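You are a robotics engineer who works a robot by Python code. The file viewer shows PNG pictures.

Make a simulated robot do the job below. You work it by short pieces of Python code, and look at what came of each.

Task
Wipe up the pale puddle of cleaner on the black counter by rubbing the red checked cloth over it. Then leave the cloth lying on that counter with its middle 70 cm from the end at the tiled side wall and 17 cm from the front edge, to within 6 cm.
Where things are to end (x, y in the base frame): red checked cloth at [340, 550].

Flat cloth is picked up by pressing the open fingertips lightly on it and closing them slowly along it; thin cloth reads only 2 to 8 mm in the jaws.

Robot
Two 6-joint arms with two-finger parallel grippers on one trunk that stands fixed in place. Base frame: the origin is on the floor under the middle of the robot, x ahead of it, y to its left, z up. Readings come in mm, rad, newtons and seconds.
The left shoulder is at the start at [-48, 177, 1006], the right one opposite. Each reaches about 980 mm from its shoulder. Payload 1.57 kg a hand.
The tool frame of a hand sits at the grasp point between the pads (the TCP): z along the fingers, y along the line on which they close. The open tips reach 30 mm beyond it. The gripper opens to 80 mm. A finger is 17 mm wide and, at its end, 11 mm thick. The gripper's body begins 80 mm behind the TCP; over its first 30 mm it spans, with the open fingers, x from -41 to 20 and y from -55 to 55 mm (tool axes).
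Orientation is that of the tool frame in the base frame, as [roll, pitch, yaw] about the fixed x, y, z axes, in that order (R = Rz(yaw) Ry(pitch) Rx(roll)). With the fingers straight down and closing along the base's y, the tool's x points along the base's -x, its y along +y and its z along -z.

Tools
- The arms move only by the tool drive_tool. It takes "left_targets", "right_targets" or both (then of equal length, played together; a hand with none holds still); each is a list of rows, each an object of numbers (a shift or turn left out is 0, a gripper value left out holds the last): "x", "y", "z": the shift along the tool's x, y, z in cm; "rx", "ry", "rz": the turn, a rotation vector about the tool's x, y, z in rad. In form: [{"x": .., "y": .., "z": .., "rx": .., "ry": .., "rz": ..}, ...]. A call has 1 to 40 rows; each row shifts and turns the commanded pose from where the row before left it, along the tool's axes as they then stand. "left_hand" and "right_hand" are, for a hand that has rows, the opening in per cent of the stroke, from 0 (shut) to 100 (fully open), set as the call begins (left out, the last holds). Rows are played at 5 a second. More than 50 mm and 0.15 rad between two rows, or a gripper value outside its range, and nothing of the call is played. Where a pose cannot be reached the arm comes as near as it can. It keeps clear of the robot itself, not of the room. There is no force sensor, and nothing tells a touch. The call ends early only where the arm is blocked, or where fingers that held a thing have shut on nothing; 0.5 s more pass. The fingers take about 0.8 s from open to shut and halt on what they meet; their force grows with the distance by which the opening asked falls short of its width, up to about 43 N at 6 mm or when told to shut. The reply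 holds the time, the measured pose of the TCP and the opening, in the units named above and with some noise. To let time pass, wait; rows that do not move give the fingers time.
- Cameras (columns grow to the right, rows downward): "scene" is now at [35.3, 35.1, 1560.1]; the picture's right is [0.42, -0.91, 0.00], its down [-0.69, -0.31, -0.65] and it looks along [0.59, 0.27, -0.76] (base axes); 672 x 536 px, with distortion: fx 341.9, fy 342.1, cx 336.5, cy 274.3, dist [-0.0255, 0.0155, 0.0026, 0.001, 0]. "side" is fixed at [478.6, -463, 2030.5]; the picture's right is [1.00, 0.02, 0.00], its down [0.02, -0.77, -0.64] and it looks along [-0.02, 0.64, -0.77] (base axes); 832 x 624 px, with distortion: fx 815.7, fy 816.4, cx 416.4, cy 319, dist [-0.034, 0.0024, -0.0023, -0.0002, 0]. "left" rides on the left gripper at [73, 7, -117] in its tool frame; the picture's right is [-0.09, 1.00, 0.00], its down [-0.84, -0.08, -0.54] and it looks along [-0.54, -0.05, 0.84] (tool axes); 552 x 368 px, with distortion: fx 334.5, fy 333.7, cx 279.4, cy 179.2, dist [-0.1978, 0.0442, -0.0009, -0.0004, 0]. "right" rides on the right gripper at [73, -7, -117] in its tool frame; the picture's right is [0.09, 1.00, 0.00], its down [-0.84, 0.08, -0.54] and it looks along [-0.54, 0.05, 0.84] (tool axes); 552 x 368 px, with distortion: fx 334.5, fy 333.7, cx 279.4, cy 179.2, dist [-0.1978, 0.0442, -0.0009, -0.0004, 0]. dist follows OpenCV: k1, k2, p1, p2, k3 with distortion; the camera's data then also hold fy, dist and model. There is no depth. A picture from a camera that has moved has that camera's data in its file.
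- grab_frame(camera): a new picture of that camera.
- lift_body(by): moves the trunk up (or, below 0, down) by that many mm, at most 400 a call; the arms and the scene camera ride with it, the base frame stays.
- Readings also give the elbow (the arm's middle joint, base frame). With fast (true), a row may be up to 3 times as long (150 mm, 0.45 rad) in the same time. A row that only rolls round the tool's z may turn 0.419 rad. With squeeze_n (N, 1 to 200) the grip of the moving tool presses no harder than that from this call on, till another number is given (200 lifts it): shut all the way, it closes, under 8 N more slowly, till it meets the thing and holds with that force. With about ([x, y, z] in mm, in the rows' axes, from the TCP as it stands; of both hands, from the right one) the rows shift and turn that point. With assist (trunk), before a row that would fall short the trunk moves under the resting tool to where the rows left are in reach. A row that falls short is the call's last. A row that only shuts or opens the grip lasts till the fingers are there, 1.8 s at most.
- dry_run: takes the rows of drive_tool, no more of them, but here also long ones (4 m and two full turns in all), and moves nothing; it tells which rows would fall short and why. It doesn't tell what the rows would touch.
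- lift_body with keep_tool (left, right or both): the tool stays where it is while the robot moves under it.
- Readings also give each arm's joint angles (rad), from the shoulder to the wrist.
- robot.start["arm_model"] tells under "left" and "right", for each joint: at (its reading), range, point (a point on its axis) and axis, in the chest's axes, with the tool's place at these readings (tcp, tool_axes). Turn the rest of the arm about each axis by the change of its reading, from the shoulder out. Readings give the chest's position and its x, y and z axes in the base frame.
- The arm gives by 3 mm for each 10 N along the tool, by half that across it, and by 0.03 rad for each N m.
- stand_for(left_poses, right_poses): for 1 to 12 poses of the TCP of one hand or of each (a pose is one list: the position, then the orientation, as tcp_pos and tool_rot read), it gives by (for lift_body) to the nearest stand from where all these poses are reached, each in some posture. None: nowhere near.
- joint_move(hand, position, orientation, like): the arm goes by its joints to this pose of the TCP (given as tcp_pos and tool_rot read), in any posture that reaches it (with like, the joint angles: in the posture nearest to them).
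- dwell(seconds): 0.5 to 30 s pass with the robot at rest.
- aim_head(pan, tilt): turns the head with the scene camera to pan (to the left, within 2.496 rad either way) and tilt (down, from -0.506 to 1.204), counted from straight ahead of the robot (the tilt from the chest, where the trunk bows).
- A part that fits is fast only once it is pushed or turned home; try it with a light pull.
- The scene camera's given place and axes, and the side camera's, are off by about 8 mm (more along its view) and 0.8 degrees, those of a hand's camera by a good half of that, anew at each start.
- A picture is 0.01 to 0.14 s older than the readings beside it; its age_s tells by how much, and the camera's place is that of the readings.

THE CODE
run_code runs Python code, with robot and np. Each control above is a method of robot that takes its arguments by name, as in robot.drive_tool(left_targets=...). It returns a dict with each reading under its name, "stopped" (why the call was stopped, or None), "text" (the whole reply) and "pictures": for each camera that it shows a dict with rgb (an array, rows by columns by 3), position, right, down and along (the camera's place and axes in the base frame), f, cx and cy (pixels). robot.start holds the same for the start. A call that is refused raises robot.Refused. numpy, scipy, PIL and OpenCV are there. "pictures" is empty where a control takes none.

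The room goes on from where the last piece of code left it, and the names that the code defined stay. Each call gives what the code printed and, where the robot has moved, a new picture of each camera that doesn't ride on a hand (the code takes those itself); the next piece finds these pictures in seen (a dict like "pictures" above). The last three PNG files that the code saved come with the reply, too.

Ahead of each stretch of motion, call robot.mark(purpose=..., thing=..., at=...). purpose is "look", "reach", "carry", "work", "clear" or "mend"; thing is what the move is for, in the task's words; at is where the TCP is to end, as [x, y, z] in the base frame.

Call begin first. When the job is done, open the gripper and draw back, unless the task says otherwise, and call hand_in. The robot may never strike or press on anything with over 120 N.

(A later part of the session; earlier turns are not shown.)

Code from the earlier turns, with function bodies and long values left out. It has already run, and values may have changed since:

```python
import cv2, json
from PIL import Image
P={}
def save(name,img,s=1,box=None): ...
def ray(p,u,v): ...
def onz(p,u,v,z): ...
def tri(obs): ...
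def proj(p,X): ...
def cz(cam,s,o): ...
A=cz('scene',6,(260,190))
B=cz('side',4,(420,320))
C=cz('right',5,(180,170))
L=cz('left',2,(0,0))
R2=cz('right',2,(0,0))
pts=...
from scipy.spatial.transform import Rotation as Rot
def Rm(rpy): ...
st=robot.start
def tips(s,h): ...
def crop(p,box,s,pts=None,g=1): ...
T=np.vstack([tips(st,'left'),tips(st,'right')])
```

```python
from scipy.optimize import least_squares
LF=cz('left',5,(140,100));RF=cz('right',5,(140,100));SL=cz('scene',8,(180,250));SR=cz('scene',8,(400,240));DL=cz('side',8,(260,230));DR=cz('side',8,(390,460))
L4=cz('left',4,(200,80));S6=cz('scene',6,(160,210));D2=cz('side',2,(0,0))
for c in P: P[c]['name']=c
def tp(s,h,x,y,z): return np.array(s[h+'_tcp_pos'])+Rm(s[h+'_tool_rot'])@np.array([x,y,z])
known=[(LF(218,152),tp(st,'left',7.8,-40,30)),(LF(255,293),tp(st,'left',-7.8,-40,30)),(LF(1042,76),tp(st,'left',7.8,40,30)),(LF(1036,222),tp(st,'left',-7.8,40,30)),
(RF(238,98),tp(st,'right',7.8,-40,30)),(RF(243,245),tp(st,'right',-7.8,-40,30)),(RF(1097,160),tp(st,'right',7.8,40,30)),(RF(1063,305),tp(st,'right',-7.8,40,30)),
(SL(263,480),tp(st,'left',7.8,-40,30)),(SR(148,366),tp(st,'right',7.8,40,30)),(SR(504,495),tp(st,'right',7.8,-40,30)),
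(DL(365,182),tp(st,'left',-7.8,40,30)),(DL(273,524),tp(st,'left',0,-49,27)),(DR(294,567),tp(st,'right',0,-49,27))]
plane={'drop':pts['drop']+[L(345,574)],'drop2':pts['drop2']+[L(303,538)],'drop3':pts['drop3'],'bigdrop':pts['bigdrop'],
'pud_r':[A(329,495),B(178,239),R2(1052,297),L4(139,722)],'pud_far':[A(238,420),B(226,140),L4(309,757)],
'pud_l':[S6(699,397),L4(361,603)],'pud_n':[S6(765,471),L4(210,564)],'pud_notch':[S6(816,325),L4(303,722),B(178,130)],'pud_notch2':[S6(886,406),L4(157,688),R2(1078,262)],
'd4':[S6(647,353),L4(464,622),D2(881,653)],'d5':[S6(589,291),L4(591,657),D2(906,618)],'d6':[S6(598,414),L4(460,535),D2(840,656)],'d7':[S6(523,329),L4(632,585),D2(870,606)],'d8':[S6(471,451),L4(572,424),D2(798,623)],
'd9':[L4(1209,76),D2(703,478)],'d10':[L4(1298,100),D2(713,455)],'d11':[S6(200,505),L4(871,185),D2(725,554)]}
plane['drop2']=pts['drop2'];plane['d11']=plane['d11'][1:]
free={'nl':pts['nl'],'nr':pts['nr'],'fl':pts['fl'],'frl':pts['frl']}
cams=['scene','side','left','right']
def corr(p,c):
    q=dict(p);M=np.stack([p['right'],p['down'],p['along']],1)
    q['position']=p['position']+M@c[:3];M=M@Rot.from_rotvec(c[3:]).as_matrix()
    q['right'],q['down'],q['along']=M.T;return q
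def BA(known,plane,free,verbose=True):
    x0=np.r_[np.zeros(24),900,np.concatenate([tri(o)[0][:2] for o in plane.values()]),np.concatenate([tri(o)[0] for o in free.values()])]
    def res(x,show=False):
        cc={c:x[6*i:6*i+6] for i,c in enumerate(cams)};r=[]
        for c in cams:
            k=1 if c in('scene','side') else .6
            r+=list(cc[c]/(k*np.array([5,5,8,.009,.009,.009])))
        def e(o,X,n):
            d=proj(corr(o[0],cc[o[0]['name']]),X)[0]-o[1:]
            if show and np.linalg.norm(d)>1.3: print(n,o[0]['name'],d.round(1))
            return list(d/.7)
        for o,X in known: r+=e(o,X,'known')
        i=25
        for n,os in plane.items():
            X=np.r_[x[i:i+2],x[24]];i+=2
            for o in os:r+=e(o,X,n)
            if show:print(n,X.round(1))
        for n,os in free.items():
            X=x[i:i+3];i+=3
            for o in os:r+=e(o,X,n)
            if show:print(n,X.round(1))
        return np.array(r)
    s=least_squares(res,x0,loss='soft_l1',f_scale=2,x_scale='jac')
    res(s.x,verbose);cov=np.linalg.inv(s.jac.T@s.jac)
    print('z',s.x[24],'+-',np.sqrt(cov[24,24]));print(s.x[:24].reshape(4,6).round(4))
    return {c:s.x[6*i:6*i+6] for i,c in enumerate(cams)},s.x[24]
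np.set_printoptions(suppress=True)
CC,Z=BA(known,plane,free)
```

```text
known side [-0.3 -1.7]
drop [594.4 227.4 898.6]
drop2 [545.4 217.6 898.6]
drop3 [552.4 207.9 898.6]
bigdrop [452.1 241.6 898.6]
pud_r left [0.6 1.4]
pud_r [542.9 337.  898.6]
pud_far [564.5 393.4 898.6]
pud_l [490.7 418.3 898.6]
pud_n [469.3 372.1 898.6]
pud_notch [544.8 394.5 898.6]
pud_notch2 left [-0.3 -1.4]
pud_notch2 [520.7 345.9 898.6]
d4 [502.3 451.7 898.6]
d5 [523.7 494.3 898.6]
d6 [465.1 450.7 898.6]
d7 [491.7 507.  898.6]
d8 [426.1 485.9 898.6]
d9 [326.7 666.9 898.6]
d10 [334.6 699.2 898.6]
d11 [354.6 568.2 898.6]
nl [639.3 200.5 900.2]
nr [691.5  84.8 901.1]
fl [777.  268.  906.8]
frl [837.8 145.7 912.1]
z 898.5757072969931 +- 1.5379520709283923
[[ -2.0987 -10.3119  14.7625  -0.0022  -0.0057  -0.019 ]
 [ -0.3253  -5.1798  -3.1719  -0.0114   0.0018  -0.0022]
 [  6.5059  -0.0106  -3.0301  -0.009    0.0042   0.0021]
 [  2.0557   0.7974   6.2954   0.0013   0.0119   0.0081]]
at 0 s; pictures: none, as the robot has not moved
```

```python
def cp(p,name): 
    q=corr(p,CC[name]);q['name']=name;return q
def ortho(p,xr=(100,1000),yr=(-150,850),z=None,s=1.0,grid=100,g=.75):
    z=Z if z is None else z
    xs=np.arange(xr[0],xr[1],1/s);ys=np.arange(yr[1],yr[0],-1/s)
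    X,Y=np.meshgrid(xs,ys);W=np.stack([X.ravel(),Y.ravel(),np.full(X.size,z)],1)-p['position']
    zc=W@p['along'];x=W@p['right']/zc;y=W@p['down']/zc;r2=x*x+y*y;k1,k2,p1,p2,k3=p['dist']
    f=1+k1*r2+k2*r2*r2
    u=(x*f+2*p1*x*y+p2*(r2+2*x*x))*p['f']+p['cx'];v=(y*f+p1*(r2+2*y*y)+2*p2*x*y)*p['fy']+p['cy']
    u[zc<=0]=-10
    im=cv2.remap(p['rgb'],u.reshape(X.shape).astype(np.float32),v.reshape(X.shape).astype(np.float32),cv2.INTER_CUBIC)
    im=(255*(im/255.)**g).astype(np.uint8)
    if grid:
        for gx in range(int(np.ceil(xr[0]/grid))*grid,xr[1],grid):
            c=int((gx-xr[0])*s);im[::4,c]=(0,200,255);cv2.putText(im,str(gx),(c+2,12),0,.4,(0,255,255))
        for gy in range(int(np.floor(yr[0]/grid)+1)*grid,yr[1],grid):
            c=int((yr[1]-gy)*s);im[c,::4]=(0,200,255);cv2.putText(im,str(gy),(2,c-2),0,.4,(0,255,255))
    return im
Q={c:cp(P[c],c) for c in P}
Image.fromarray(ortho(Q['side'])).save('a.png')
Image.fromarray(ortho(Q['scene'])).save('b.png')
Image.fromarray(ortho(Q['right'],(500,950),(-100,350),s=2,grid=50)).save('c.png')
for n,c,u,v in [('back corner','scene',421,200),('back','scene',205,250),('back','side',497,294),('back','side',680,431),('front','side',596.5,607),('front','side',320,357),('front','side',55,122),('fc','right',192.4,247),('sidewall','right',286,315)]:
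    print(n,c,onz(Q[c],u,v,Z).round())
```

```text
back corner scene [956. 178. 899.]
back scene [485. 641. 899.]
back side [606. 532. 899.]
back side [894. 244. 899.]
front side [725. -48. 899.]
front side [294. 379. 899.]
front side [-371. 1019.  899.]
fc right [724. -51. 899.]
sidewall right [862.  85. 899.]
at 0 s; pictures: a.png, b.png, c.png
```

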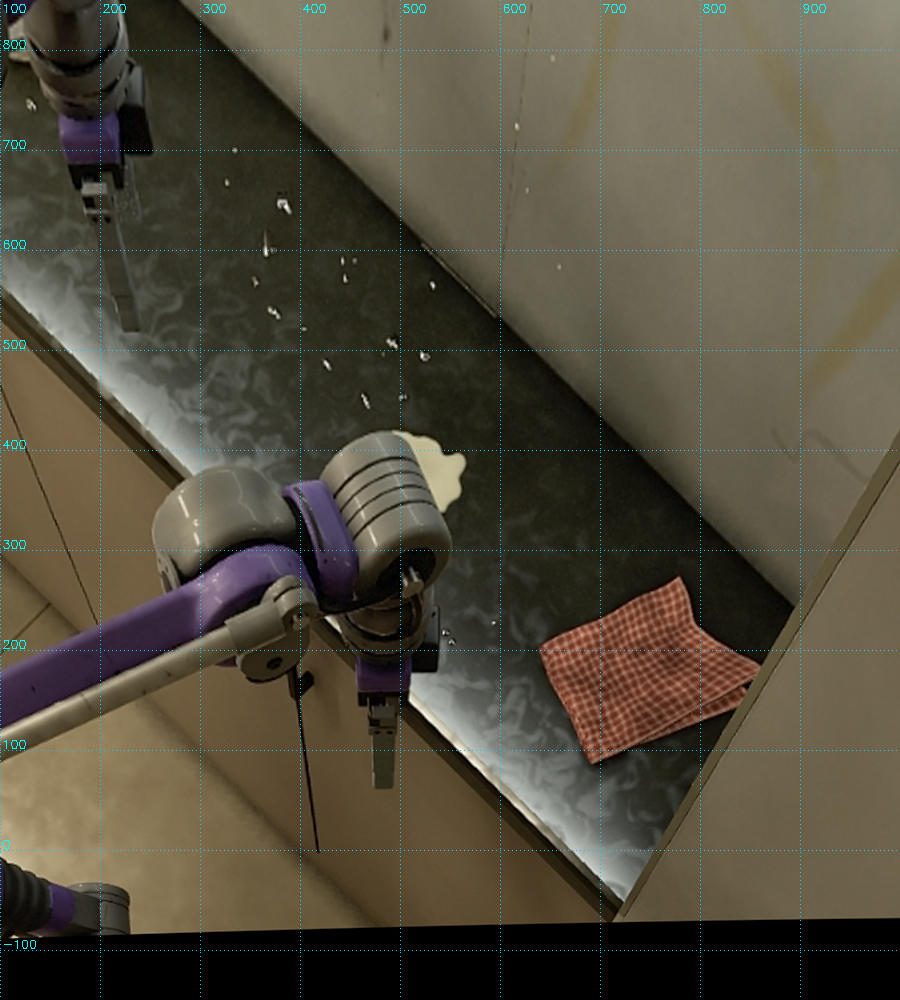

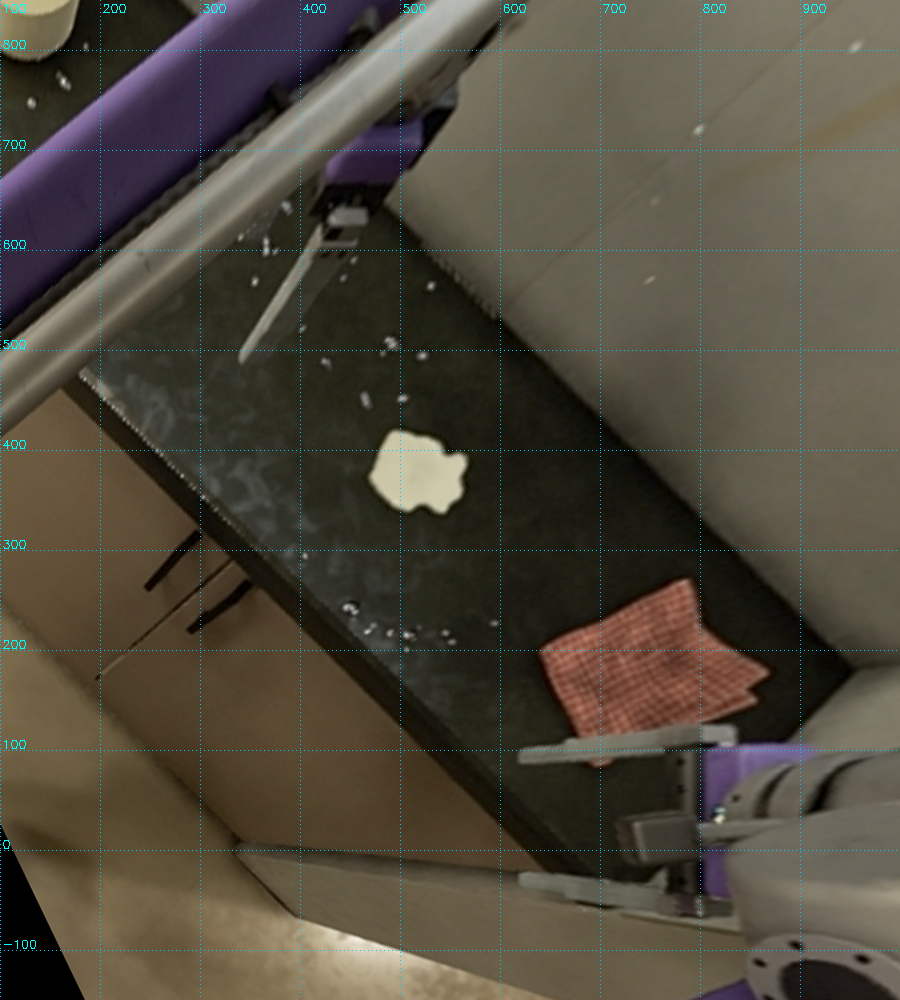

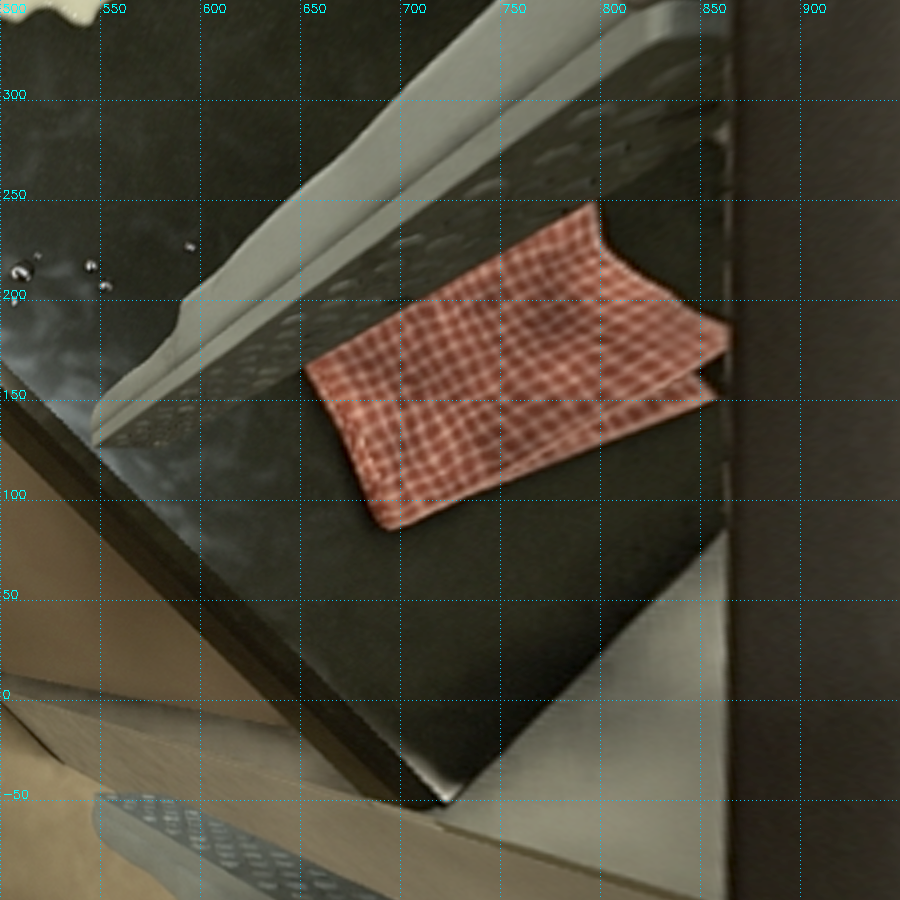

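```python
def down(a):  # a: turn about base z (deg) from the start orientation
    return Rot.from_euler('z',a,degrees=True).as_matrix()@np.diag([-1.,1,-1])
def pose(p,R): return [float(v) for v in p]+[float(v) for v in Rot.from_matrix(R).as_euler('xyz')]
for a in(25,-65,115):
    for h in('left','right'):
        ps=[pose([740,174,928],down(a)),pose([740,174,1000],down(a)),pose([517,378,928],down(a+20)),pose([340,550,928],down(a+20)),pose([340,550,1050],down(a+20))]
        r=robot.stand_for(**{h+'_poses':ps});print(a,h,r['text'])
def rows(p0,R0,way):
    out=[];p=np.array(p0,float);R=R0
    for q,S in way:
        d=R.T@(np.array(q,float)-p)/10;rv=Rot.from_matrix(R.T@S).as_rotvec()
        out.append(dict(zip(['x','y','z','rx','ry','rz'],map(float,np.r_[d,rv]))));p=np.array(q,float);R=S
    return out
for a in(25,-65):
    r=robot.dry_run(left_targets=rows(st['left_tcp_pos'],Rm(st['left_tool_rot']),[([500,320,1060],down(a/2)),([640,240,1020],down(a)),([700,190,1000],down(a)),([740,174,980],down(a)),([740,174,928],down(a))]))
    print(a,r['text'])
```

```text
25 left by: None
25 right by: None
-65 left by: None
-65 right by: None
115 left by: None
115 right by: None
25 left hand would fall short: row 3, 4, 5 (row 3: the arm is stretched; short by 42.0 mm and 0.0 rad; no clear posture reaches the last pose from here; it does with the tool turned by [0.227, -0.471, 0.0] rad about the base axes; with assist the robot looks for a place from which the rows are in reach)
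-65 left hand would fall short: row 3, 4, 5 (row 3: the arm is stretched; short by 45.0 mm and 0.0 rad; no clear posture reaches the last pose from here; it does with the tool turned by [0.227, -0.471, 0.0] rad about the base axes; with assist the robot looks for a place from which the rows are in reach)
at 0 s; pictures: scene, side
```

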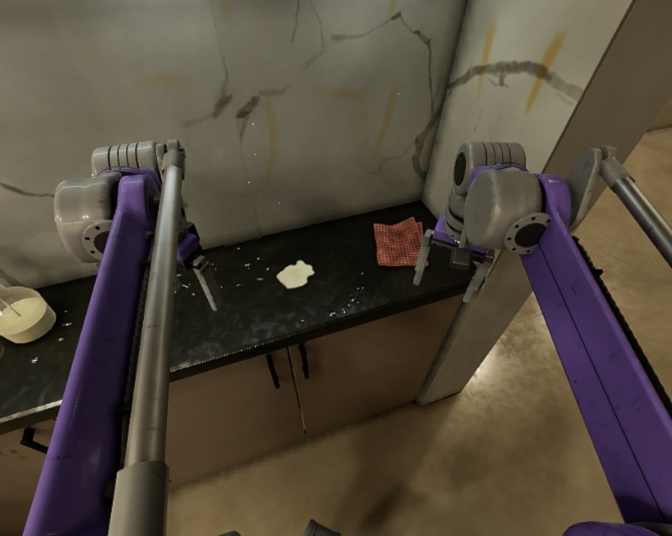

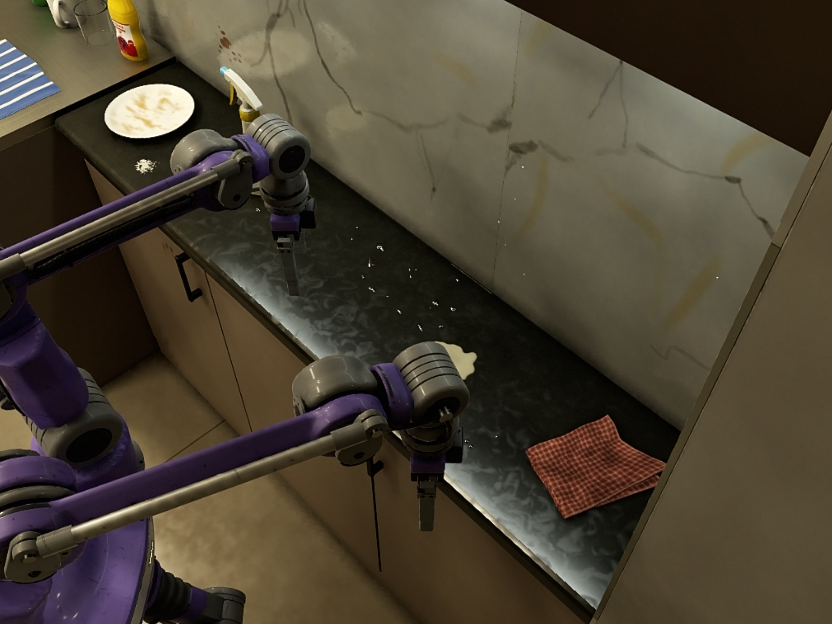

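```python
def ori(a,l): # heading a, fingers leaned forward by l
    return Rot.from_euler('z',a,degrees=True).as_matrix()@Rot.from_euler('y',-l,degrees=True).as_matrix()@np.diag([-1.,1,-1])
print(ori(25,20)[:,2])
for g in([740,174],[725,168],[710,161]):
  for l in(0,10,15,20,25,30):
    r=robot.stand_for(left_poses=[pose(g+[926],ori(22,l))]);
    d=robot.dry_run(left_targets=rows(st['left_tcp_pos'],Rm(st['left_tool_rot']),[([500,320,1060],ori(11,l/2)),([640,220,1000],ori(22,l)),(g+[955],ori(22,l)),(g+[926],ori(22,l))]))
    print(g,l,r['text'],'|',d['text'][:130])
```

```text
[ 0.30997552  0.14454396 -0.93969262]
[740, 174] 0 by: None | left hand would fall short: row 3, 4 (row 3: the arm is stretched; short by 75.0 mm and 0.0 rad; no clear posture reaches the last
[740, 174] 10 by: None | left hand would fall short: row 3, 4 (row 3: the arm is stretched; short by 24.0 mm and 0.0 rad; no clear posture reaches the last
[740, 174] 15 by: None | every row is in reach
[740, 174] 20 by: None | every row is in reach
[740, 174] 25 by: 0.0 | every row is in reach
[740, 174] 30 by: 0.0 | every row is in reach
[725, 168] 0 by: None | left hand would fall short: row 3, 4 (row 3: the arm is stretched; short by 61.0 mm and 0.0 rad; no clear posture reaches the last
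[725, 168] 10 by: None | left hand would fall short: row 3 (row 3: the arm is stretched; short by 5.0 mm and 0.0 rad; another posture of the arm reaches th
[725, 168] 15 by: None | every row is in reach
[725, 168] 20 by: 0.0 | every row is in reach
[725, 168] 25 by: 0.0 | every row is in reach
[725, 168] 30 by: 0.0 | every row is in reach
[710, 161] 0 by: None | left hand would fall short: row 3, 4 (row 3: the arm is stretched; short by 43.0 mm and 0.0 rad; no clear posture reaches the last
[710, 161] 10 by: None | every row is in reach
[710, 161] 15 by: 0.0 | every row is in reach
[710, 161] 20 by: 0.0 | every row is in reach
[710, 161] 25 by: 0.0 | every row is in reach
[710, 161] 30 by: -100.0 | left hand would fall short: row 3, 4 (row 3: the arm would meet the other arm; short by 11.0 mm and 0.0 rad; the last pose is in r
at 0 s; pictures: scene, side
```

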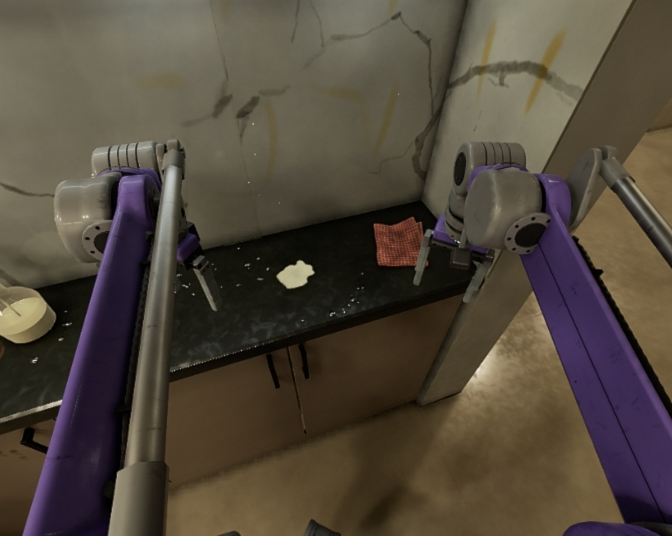

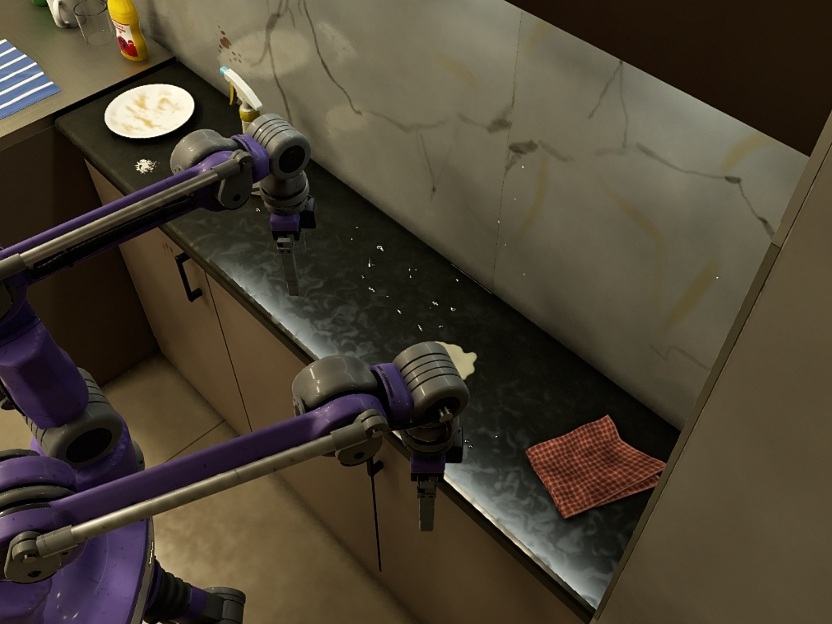

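```python
from scipy.interpolate import CubicSpline, PchipInterpolator
cmd={'p':np.array(st['left_tcp_pos']),'R':Rm(st['left_tool_rot']),'a':0.,'l':0.}
def tcp_for(tip,a,l): return np.array(tip,float)-30*ori(a,l)[:,2]
def path(way,step=40,ease=True):
    W=np.array([list(cmd['p'])+[cmd['a'],cmd['l']]]+[list(w) for w in way],float)
    d=np.r_[0,np.cumsum(np.linalg.norm(np.diff(W*[1,1,1,3,3],axis=0),axis=1))]
    f=PchipInterpolator(d,W)
    n=max(2,int(np.ceil(d[-1]/step))+2)
    v=np.minimum(np.minimum(np.arange(1,n+1),np.arange(n,0,-1))/3,1) if ease else np.ones(n)
    return f(np.cumsum(v)/v.sum()*d[-1])
def play(S,dry=False,**kw):
    rw=rows(cmd['p'],cmd['R'],[(s[:3],ori(s[3],s[4])) for s in S])
    if dry: return robot.dry_run(left_targets=rw)['text']
    r=robot.drive_tool(left_targets=rw,**kw)
    s=S[-1];cmd.update(p=np.array(s[:3],float),R=ori(s[3],s[4]),a=s[3],l=s[4])
    print('t',r['clock'],'stop',r['stopped'],'cmd',cmd['p'].round(1),'meas',r['left_tcp_pos'],'dR',Rot.from_matrix(Rm(r['left_tool_rot'])@cmd['R'].T).as_rotvec().round(3),'open',r['left_opening'])
    return r
a0,l0=23,18
G=tcp_for([732,170,902],a0,l0);print(G)
S=path([[480,320,1062,11,8],[650,212,1002,21,16],[G[0]-8,G[1],G[2]+38,a0,l0]],44)
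print(len(S));t=play(S,dry=True);print(t)
if t.startswith('every'):
    robot.mark(purpose='reach',thing='red checked cloth',at=[float(v) for v in G])
    r=play(S,left_hand=88);print(r['text'])
    P1={}
    for c in cams:
        g=robot.grab_frame(camera=c);P1[c]=g['pictures'][c];P1[c]['name']=c
    s1=r
    save('a.png',P1['left']['rgb'],2);save('b.png',P1['right']['rgb'],2)
    Image.fromarray(crop(cp(P1['side'],'side'),(490,340,700,540),5,tips(r,'left'))).save('c.png')
```

```text
[723.46645071 166.37772323 930.53169549]
15
every row is in reach
t 3.5 stop None cmd [715.5 166.4 968.5] meas [716.0, 166.5, 968.6] dR [ 0.004 -0.003 -0.005] open 69.9
clock: 3.5
left_tcp_pos: [716.0, 166.5, 968.6]
left_tool_rot: [3.139, 0.318, -2.746]
left_opening: 69.9
left_joint angles: [-0.054, 0.857, 0.0, 1.461, -0.157, 1.159, 0.492]
left_elbow: [239.3, 162.0, 1194.5]
right_tcp_pos: [482.8, 34.0, 1094.9]
right_tool_rot: [-3.141, 0.0, -3.141]
right_opening: 79.9
right_joint angles: [-0.41, 0.347, 0.0, 1.407, -0.052, 1.452, 0.412]
right_elbow: [100.9, -130.9, 1313.0]
left joints allow a turn about the tool's z of: [3.491, -2.443]
trunk travel left (down, up): [-287.0, 40.0]
chest position: [-77.7, -0.2, 1009.6]
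chest axes: [[0.9916, 0.0, -0.1295], [0.0, 1.0, 0.0001], [0.1295, -0.0001, 0.9916]]
head pan, tilt: [0.428, 0.859]
at 4 s; pictures: scene, side, a.png, b.png, c.png
```

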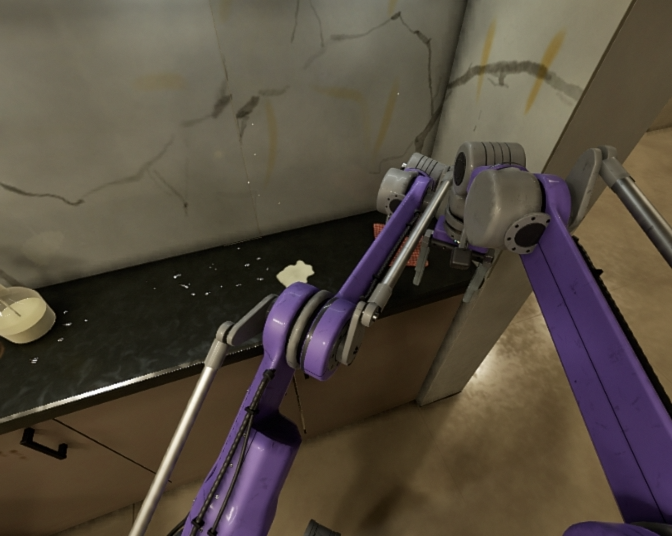

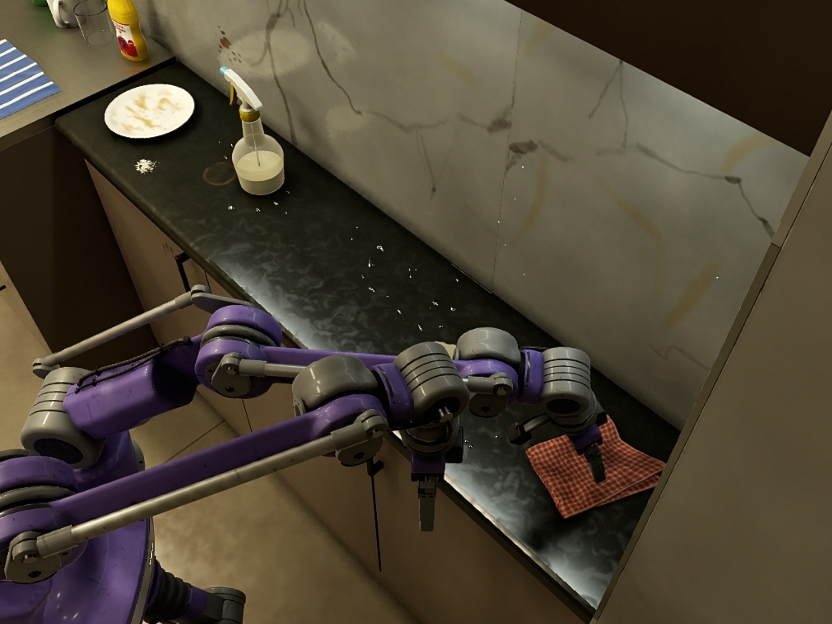

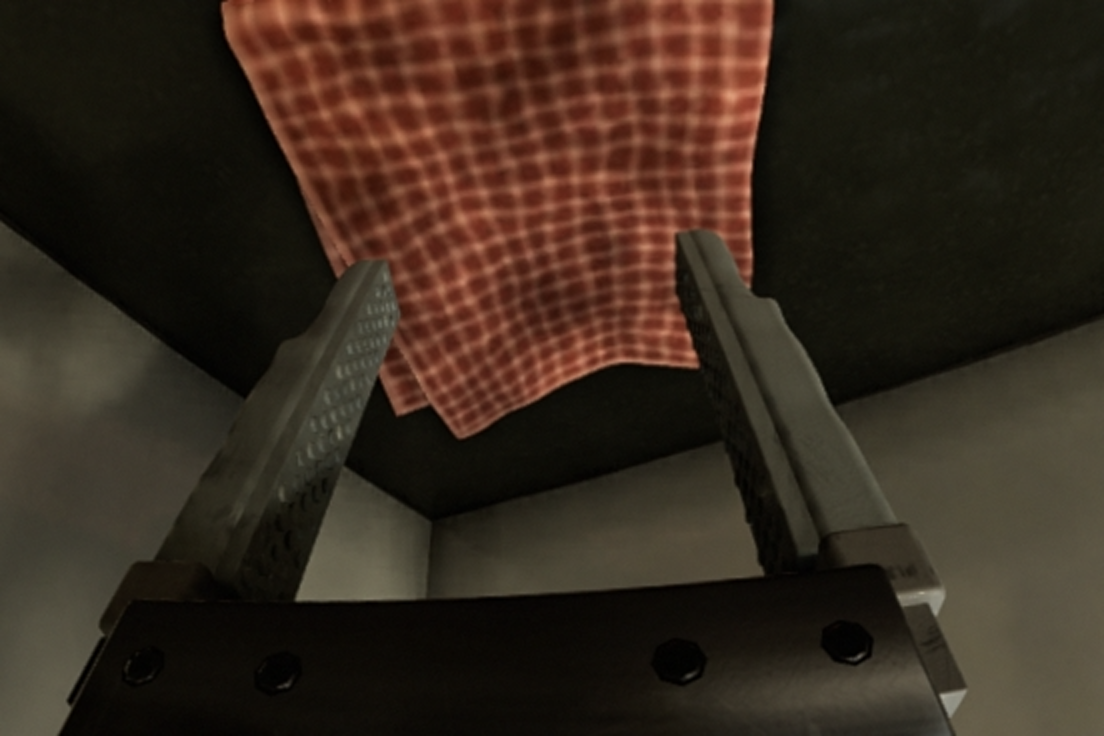

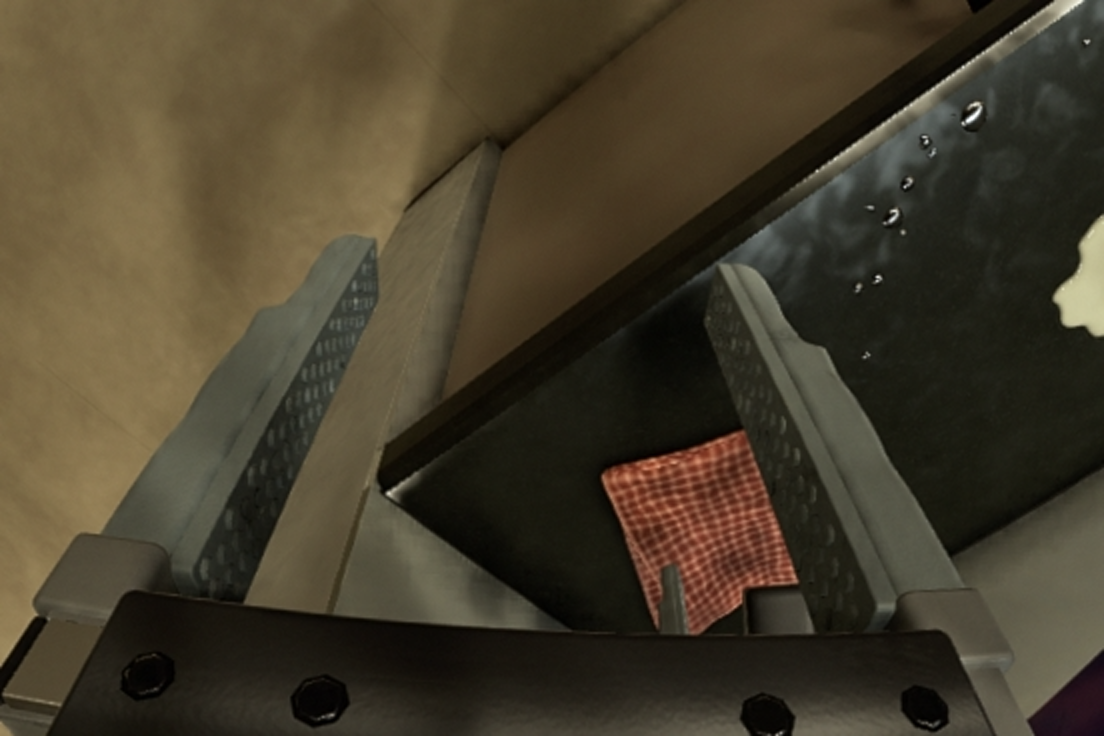

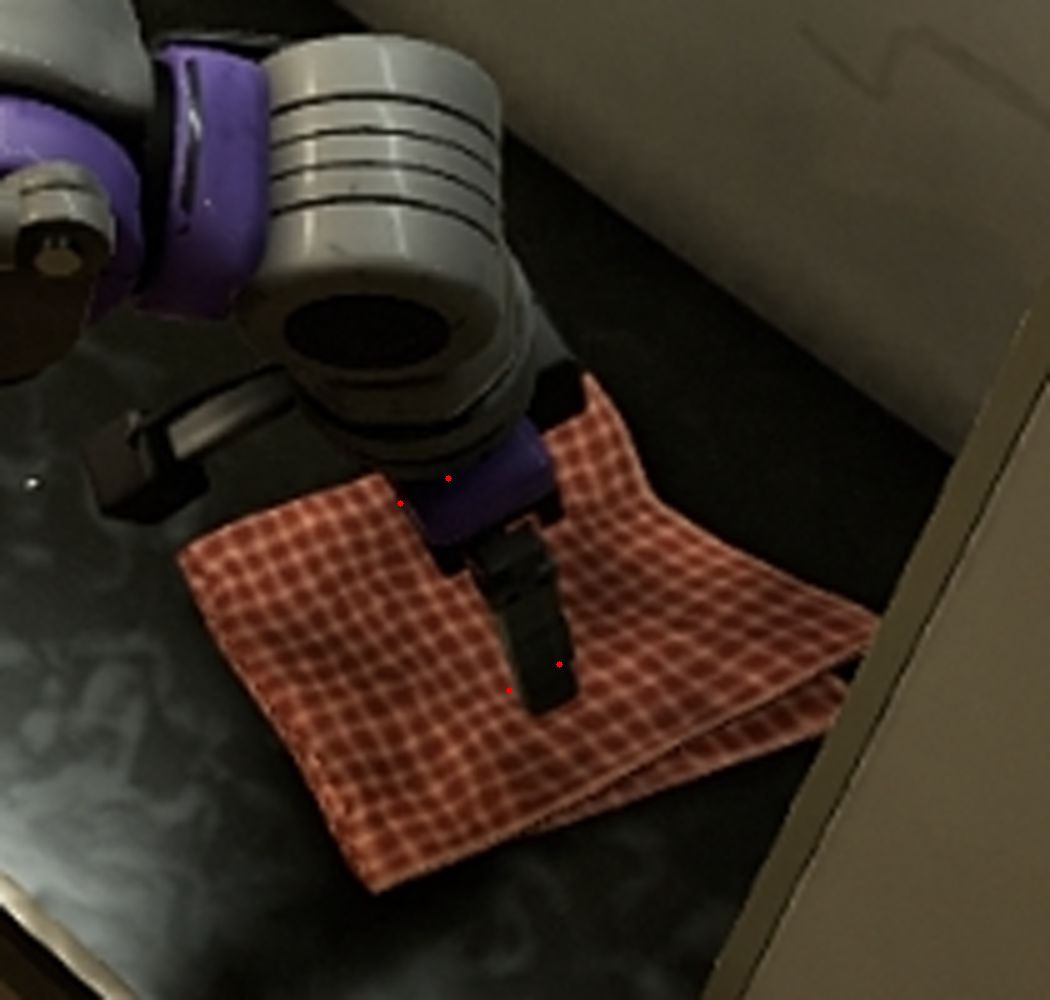

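```python
def cz1(PP,cam,s,o): return lambda x,y:(PP[cam],o[0]+(x+.5)/s-.5,o[1]+(y+.5)/s-.5)
L1=cz1(P1,'left',2,(0,0));R1=cz1(P1,'right',2,(0,0));D1=cz1(P1,'side',5,(490,340))
free2={'nl':pts['nl'],'nr':pts['nr'],'fl':pts['fl'],'frl':pts['frl']+[L1(397,415)],'frt':[A(918,162),L1(461,438)],'notch':[A(785,214),B(803,478),C(1025,617),L1(618,362)]}
plane2=dict(plane);plane2['bc']=[A(966,62),L1(432,520)]
known2=known+[(R1(676,566),tp(s1,'left',7.8,-35,30)),(D1(556,706),tp(s1,'left',0,-44,27))]
CC2,Z2=BA(known2,plane2,free2)
CC=CC2
im=ortho(cp(P1['left'],'left'),(600,980),(0,350),z=905,s=2.5,grid=50)
for y in(-35,35,-46,46):
    q=G+ori(a0,l0)@np.array([0,y,30]);cv2.circle(im,(int((q[0]-600)*2.5),int((350-q[1])*2.5)),5,(0,255,0),-1)
Image.fromarray(im).save('a.png')
```

```text
known side [-0.4 -1.9]
drop [593.2 227.3 899. ]
drop2 [544.3 217.5 899. ]
drop3 [551.3 207.8 899. ]
bigdrop [451.2 241.7 899. ]
pud_r left [0.5 1.4]
pud_r [541.8 336.8 899. ]
pud_far [563.3 393.2 899. ]
pud_l [489.8 418.1 899. ]
pud_n [468.5 371.9 899. ]
pud_notch [543.7 394.2 899. ]
pud_notch2 left [-0.4 -1.4]
pud_notch2 [519.7 345.7 899. ]
d4 [501.3 451.4 899. ]
d5 [522.6 493.9 899. ]
d6 [464.3 450.4 899. ]
d7 [490.7 506.6 899. ]
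d8 [425.3 485.6 899. ]
d9 [326.3 666.2 899. ]
d10 [334.2 698.4 899. ]
d11 [354.1 567.7 899. ]
bc [953.6 178.3 899. ]
nl [637.8 200.6 900.8]
nr [689.6  85.  901.6]
fl [774.9 267.8 907.3]
frl [841.5 147.2 907.5]
frt [859.9 176.8 902.3]
notch [790.3 222.8 904.2]
z 899.0344592022398 +- 1.2468548723243513
[[ -1.2967 -11.5214  15.1029  -0.0042  -0.007   -0.0186]
 [  1.0779  -2.8419   1.2595  -0.0099   0.0003  -0.0014]
 [  6.71     0.2374  -3.077   -0.0077   0.0031   0.0021]
 [  1.8311   1.4775   6.3836   0.0057   0.0133   0.0085]]
at 4 s; pictures: a.png
```

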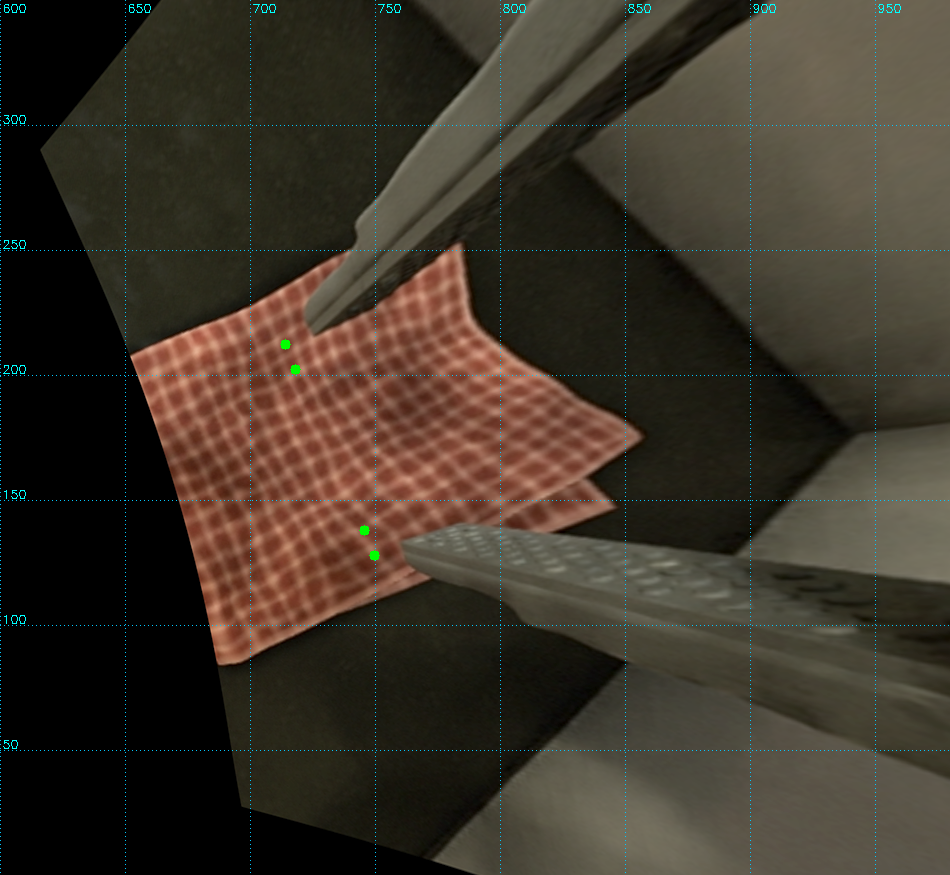

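```python
G=tcp_for([731,173,901.5],a0,l0)
robot.mark(purpose='reach',thing='red checked cloth',at=[float(v) for v in G])
S=[[G[0]-5,G[1]-1.5,G[2]+27,a0,l0],[G[0]-2,G[1],G[2]+14,a0,l0],[G[0],G[1],G[2]+6,a0,l0],[G[0],G[1],G[2]+2,a0,l0],[G[0],G[1],G[2],a0,l0]]
r=play(S)
def look():
    PP={};zs=[]
    for c in cams:
        g=robot.grab_frame(camera=c);PP[c]=cp(g['pictures'][c],c)
        if 'left_tcp_pos' in g: zs.append(g['left_tcp_pos']+[g['left_opening']])
    if zs: print('mean',np.mean(zs,0).round(2))
    return PP
P2=look();save('a.png',P2['left']['rgb'],2);Image.fromarray(crop(P2['right'],(270,190,440,330),6)).save('b.png')
```

```text
t 4.7 stop None cmd [722.5 169.4 930. ] meas [721.7, 166.4, 934.5] dR [ 0.002 -0.006 -0.005] open 69.9
at 5 s; pictures: scene, side, a.png, b.png
```

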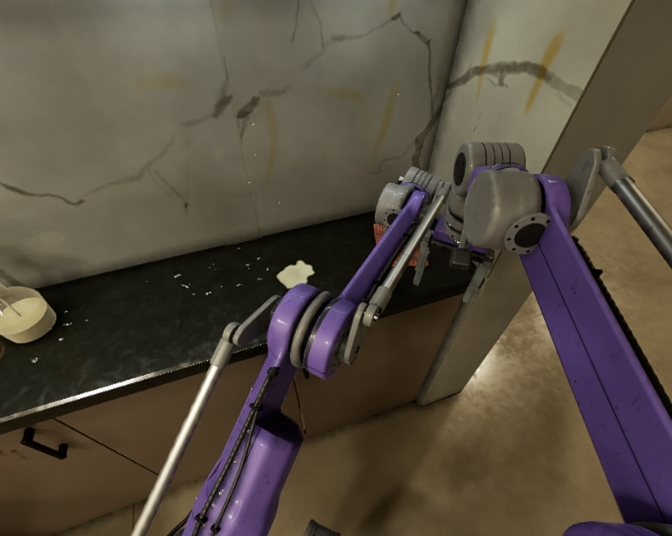

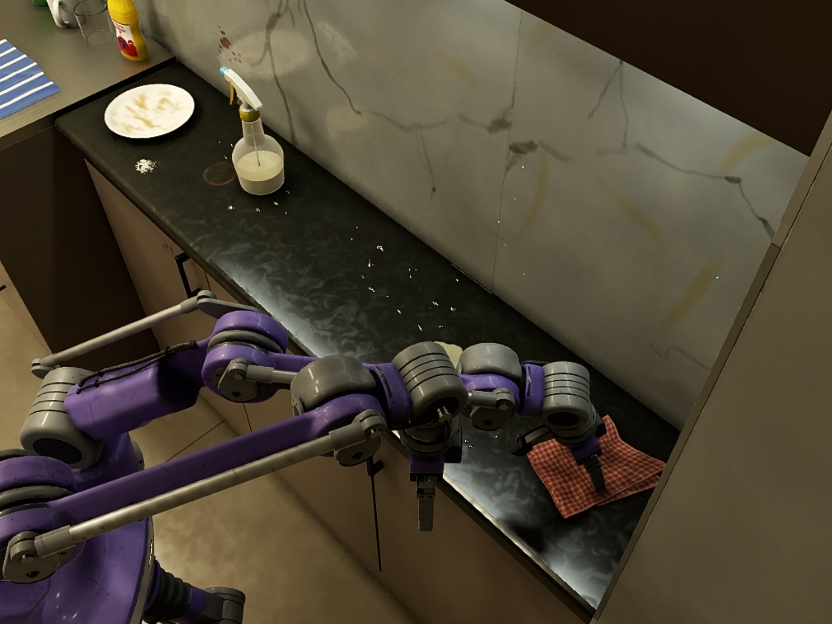

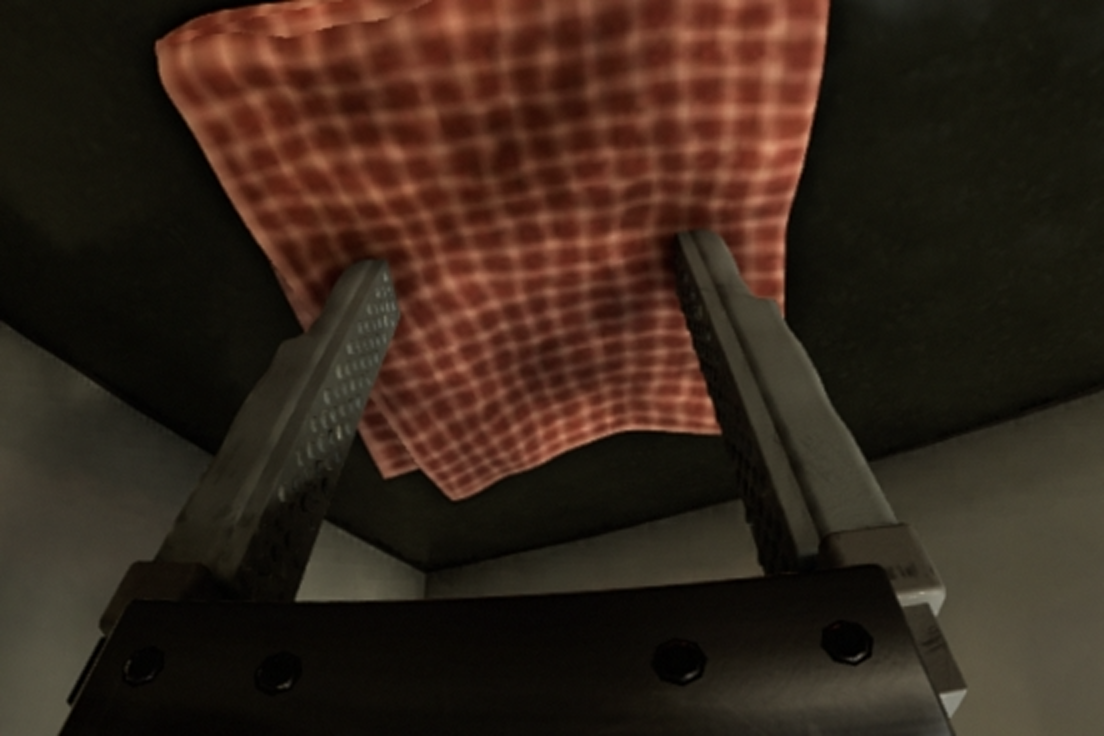

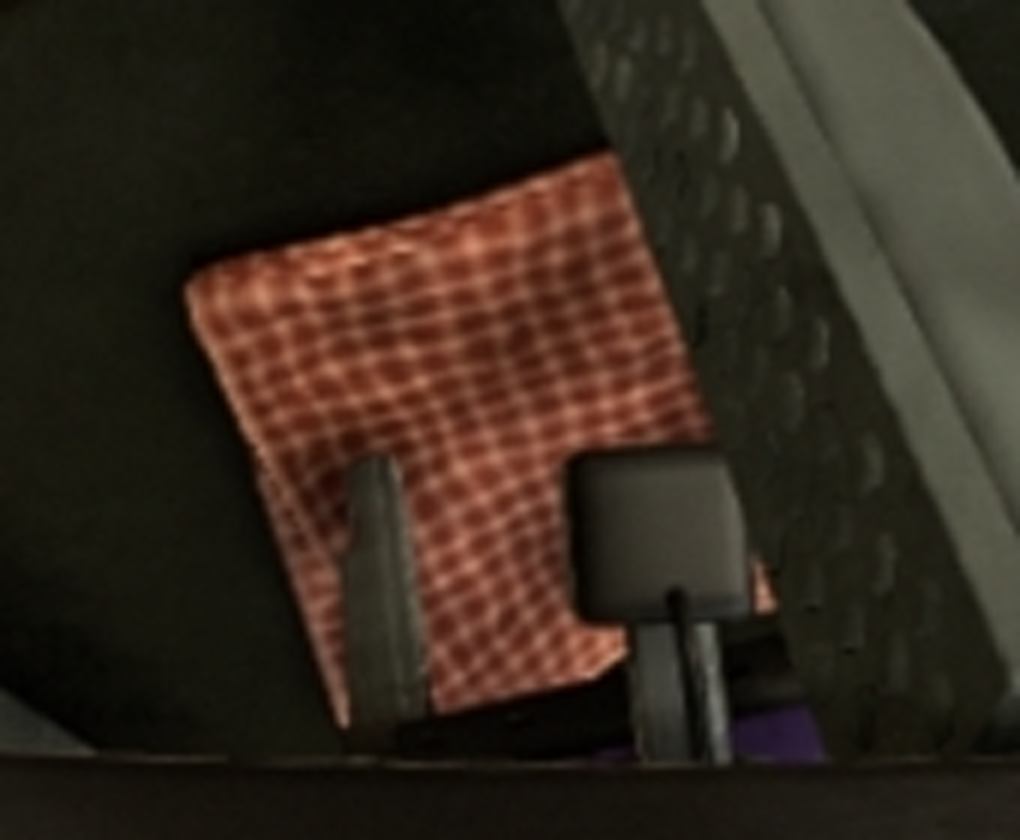

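```python
robot.mark(purpose='reach',thing='red checked cloth',at=[float(v) for v in G])
here=[list(G)+[a0,l0]]
for o in(74,60,46,32,18,0):
    r=play(here,left_hand=o)
print(r['text'])
P3=look();save('a.png',P3['left']['rgb'],2);Image.fromarray(crop(P3['right'],(270,190,440,330),6)).save('b.png');Image.fromarray(crop(P3['side'],(490,340,700,540),5)).save('c.png')
```

```text
t 5.7 stop None cmd [722.5 169.4 930. ] meas [721.3, 166.9, 934.5] dR [ 0.004 -0.007 -0.005] open 58.5
t 6.5 stop None cmd [722.5 169.4 930. ] meas [721.4, 166.4, 934.5] dR [-0.001 -0.008  0.001] open 46.2
t 7.2 stop None cmd [722.5 169.4 930. ] meas [721.7, 166.4, 934.6] dR [ 0.001 -0.003 -0.001] open 36.2
t 7.9 stop None cmd [722.5 169.4 930. ] meas [721.5, 166.2, 934.6] dR [ 0.005 -0.003 -0.003] open 23.9
t 8.5 stop None cmd [722.5 169.4 930. ] meas [721.6, 166.1, 934.6] dR [-0.001 -0.    -0.002] open 14.5
t 9.3 stop None cmd [722.5 169.4 930. ] meas [721.5, 166.0, 934.8] dR [ 0.002 -0.007 -0.003] open 6.1
clock: 9.3
left_tcp_pos: [721.5, 166.0, 934.8]
left_tool_rot: [-3.141, 0.321, -2.743]
left_opening: 6.1
left_joint angles: [-0.051, 0.895, 0.0, 1.534, -0.155, 1.155, 0.489]
left_elbow: [245.3, 163.1, 1183.9]
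right_tcp_pos: [480.2, 34.4, 1095.2]
right_tool_rot: [-3.141, 0.002, -3.141]
right_opening: 79.9
right_joint angles: [-0.41, 0.347, 0.0, 1.407, -0.052, 1.452, 0.412]
right_elbow: [102.3, -130.3, 1313.7]
left joints allow a turn about the tool's z of: [3.491, -2.443]
trunk travel left (down, up): [-287.0, 40.0]
chest position: [-78.7, -0.2, 1010.8]
chest axes: [[0.9917, 0.0, -0.1285], [0.0, 1.0, 0.0003], [0.1285, -0.0003, 0.9917]]
head pan, tilt: [0.428, 0.859]
at 9 s; pictures: scene, side, a.png, b.png, c.png
```

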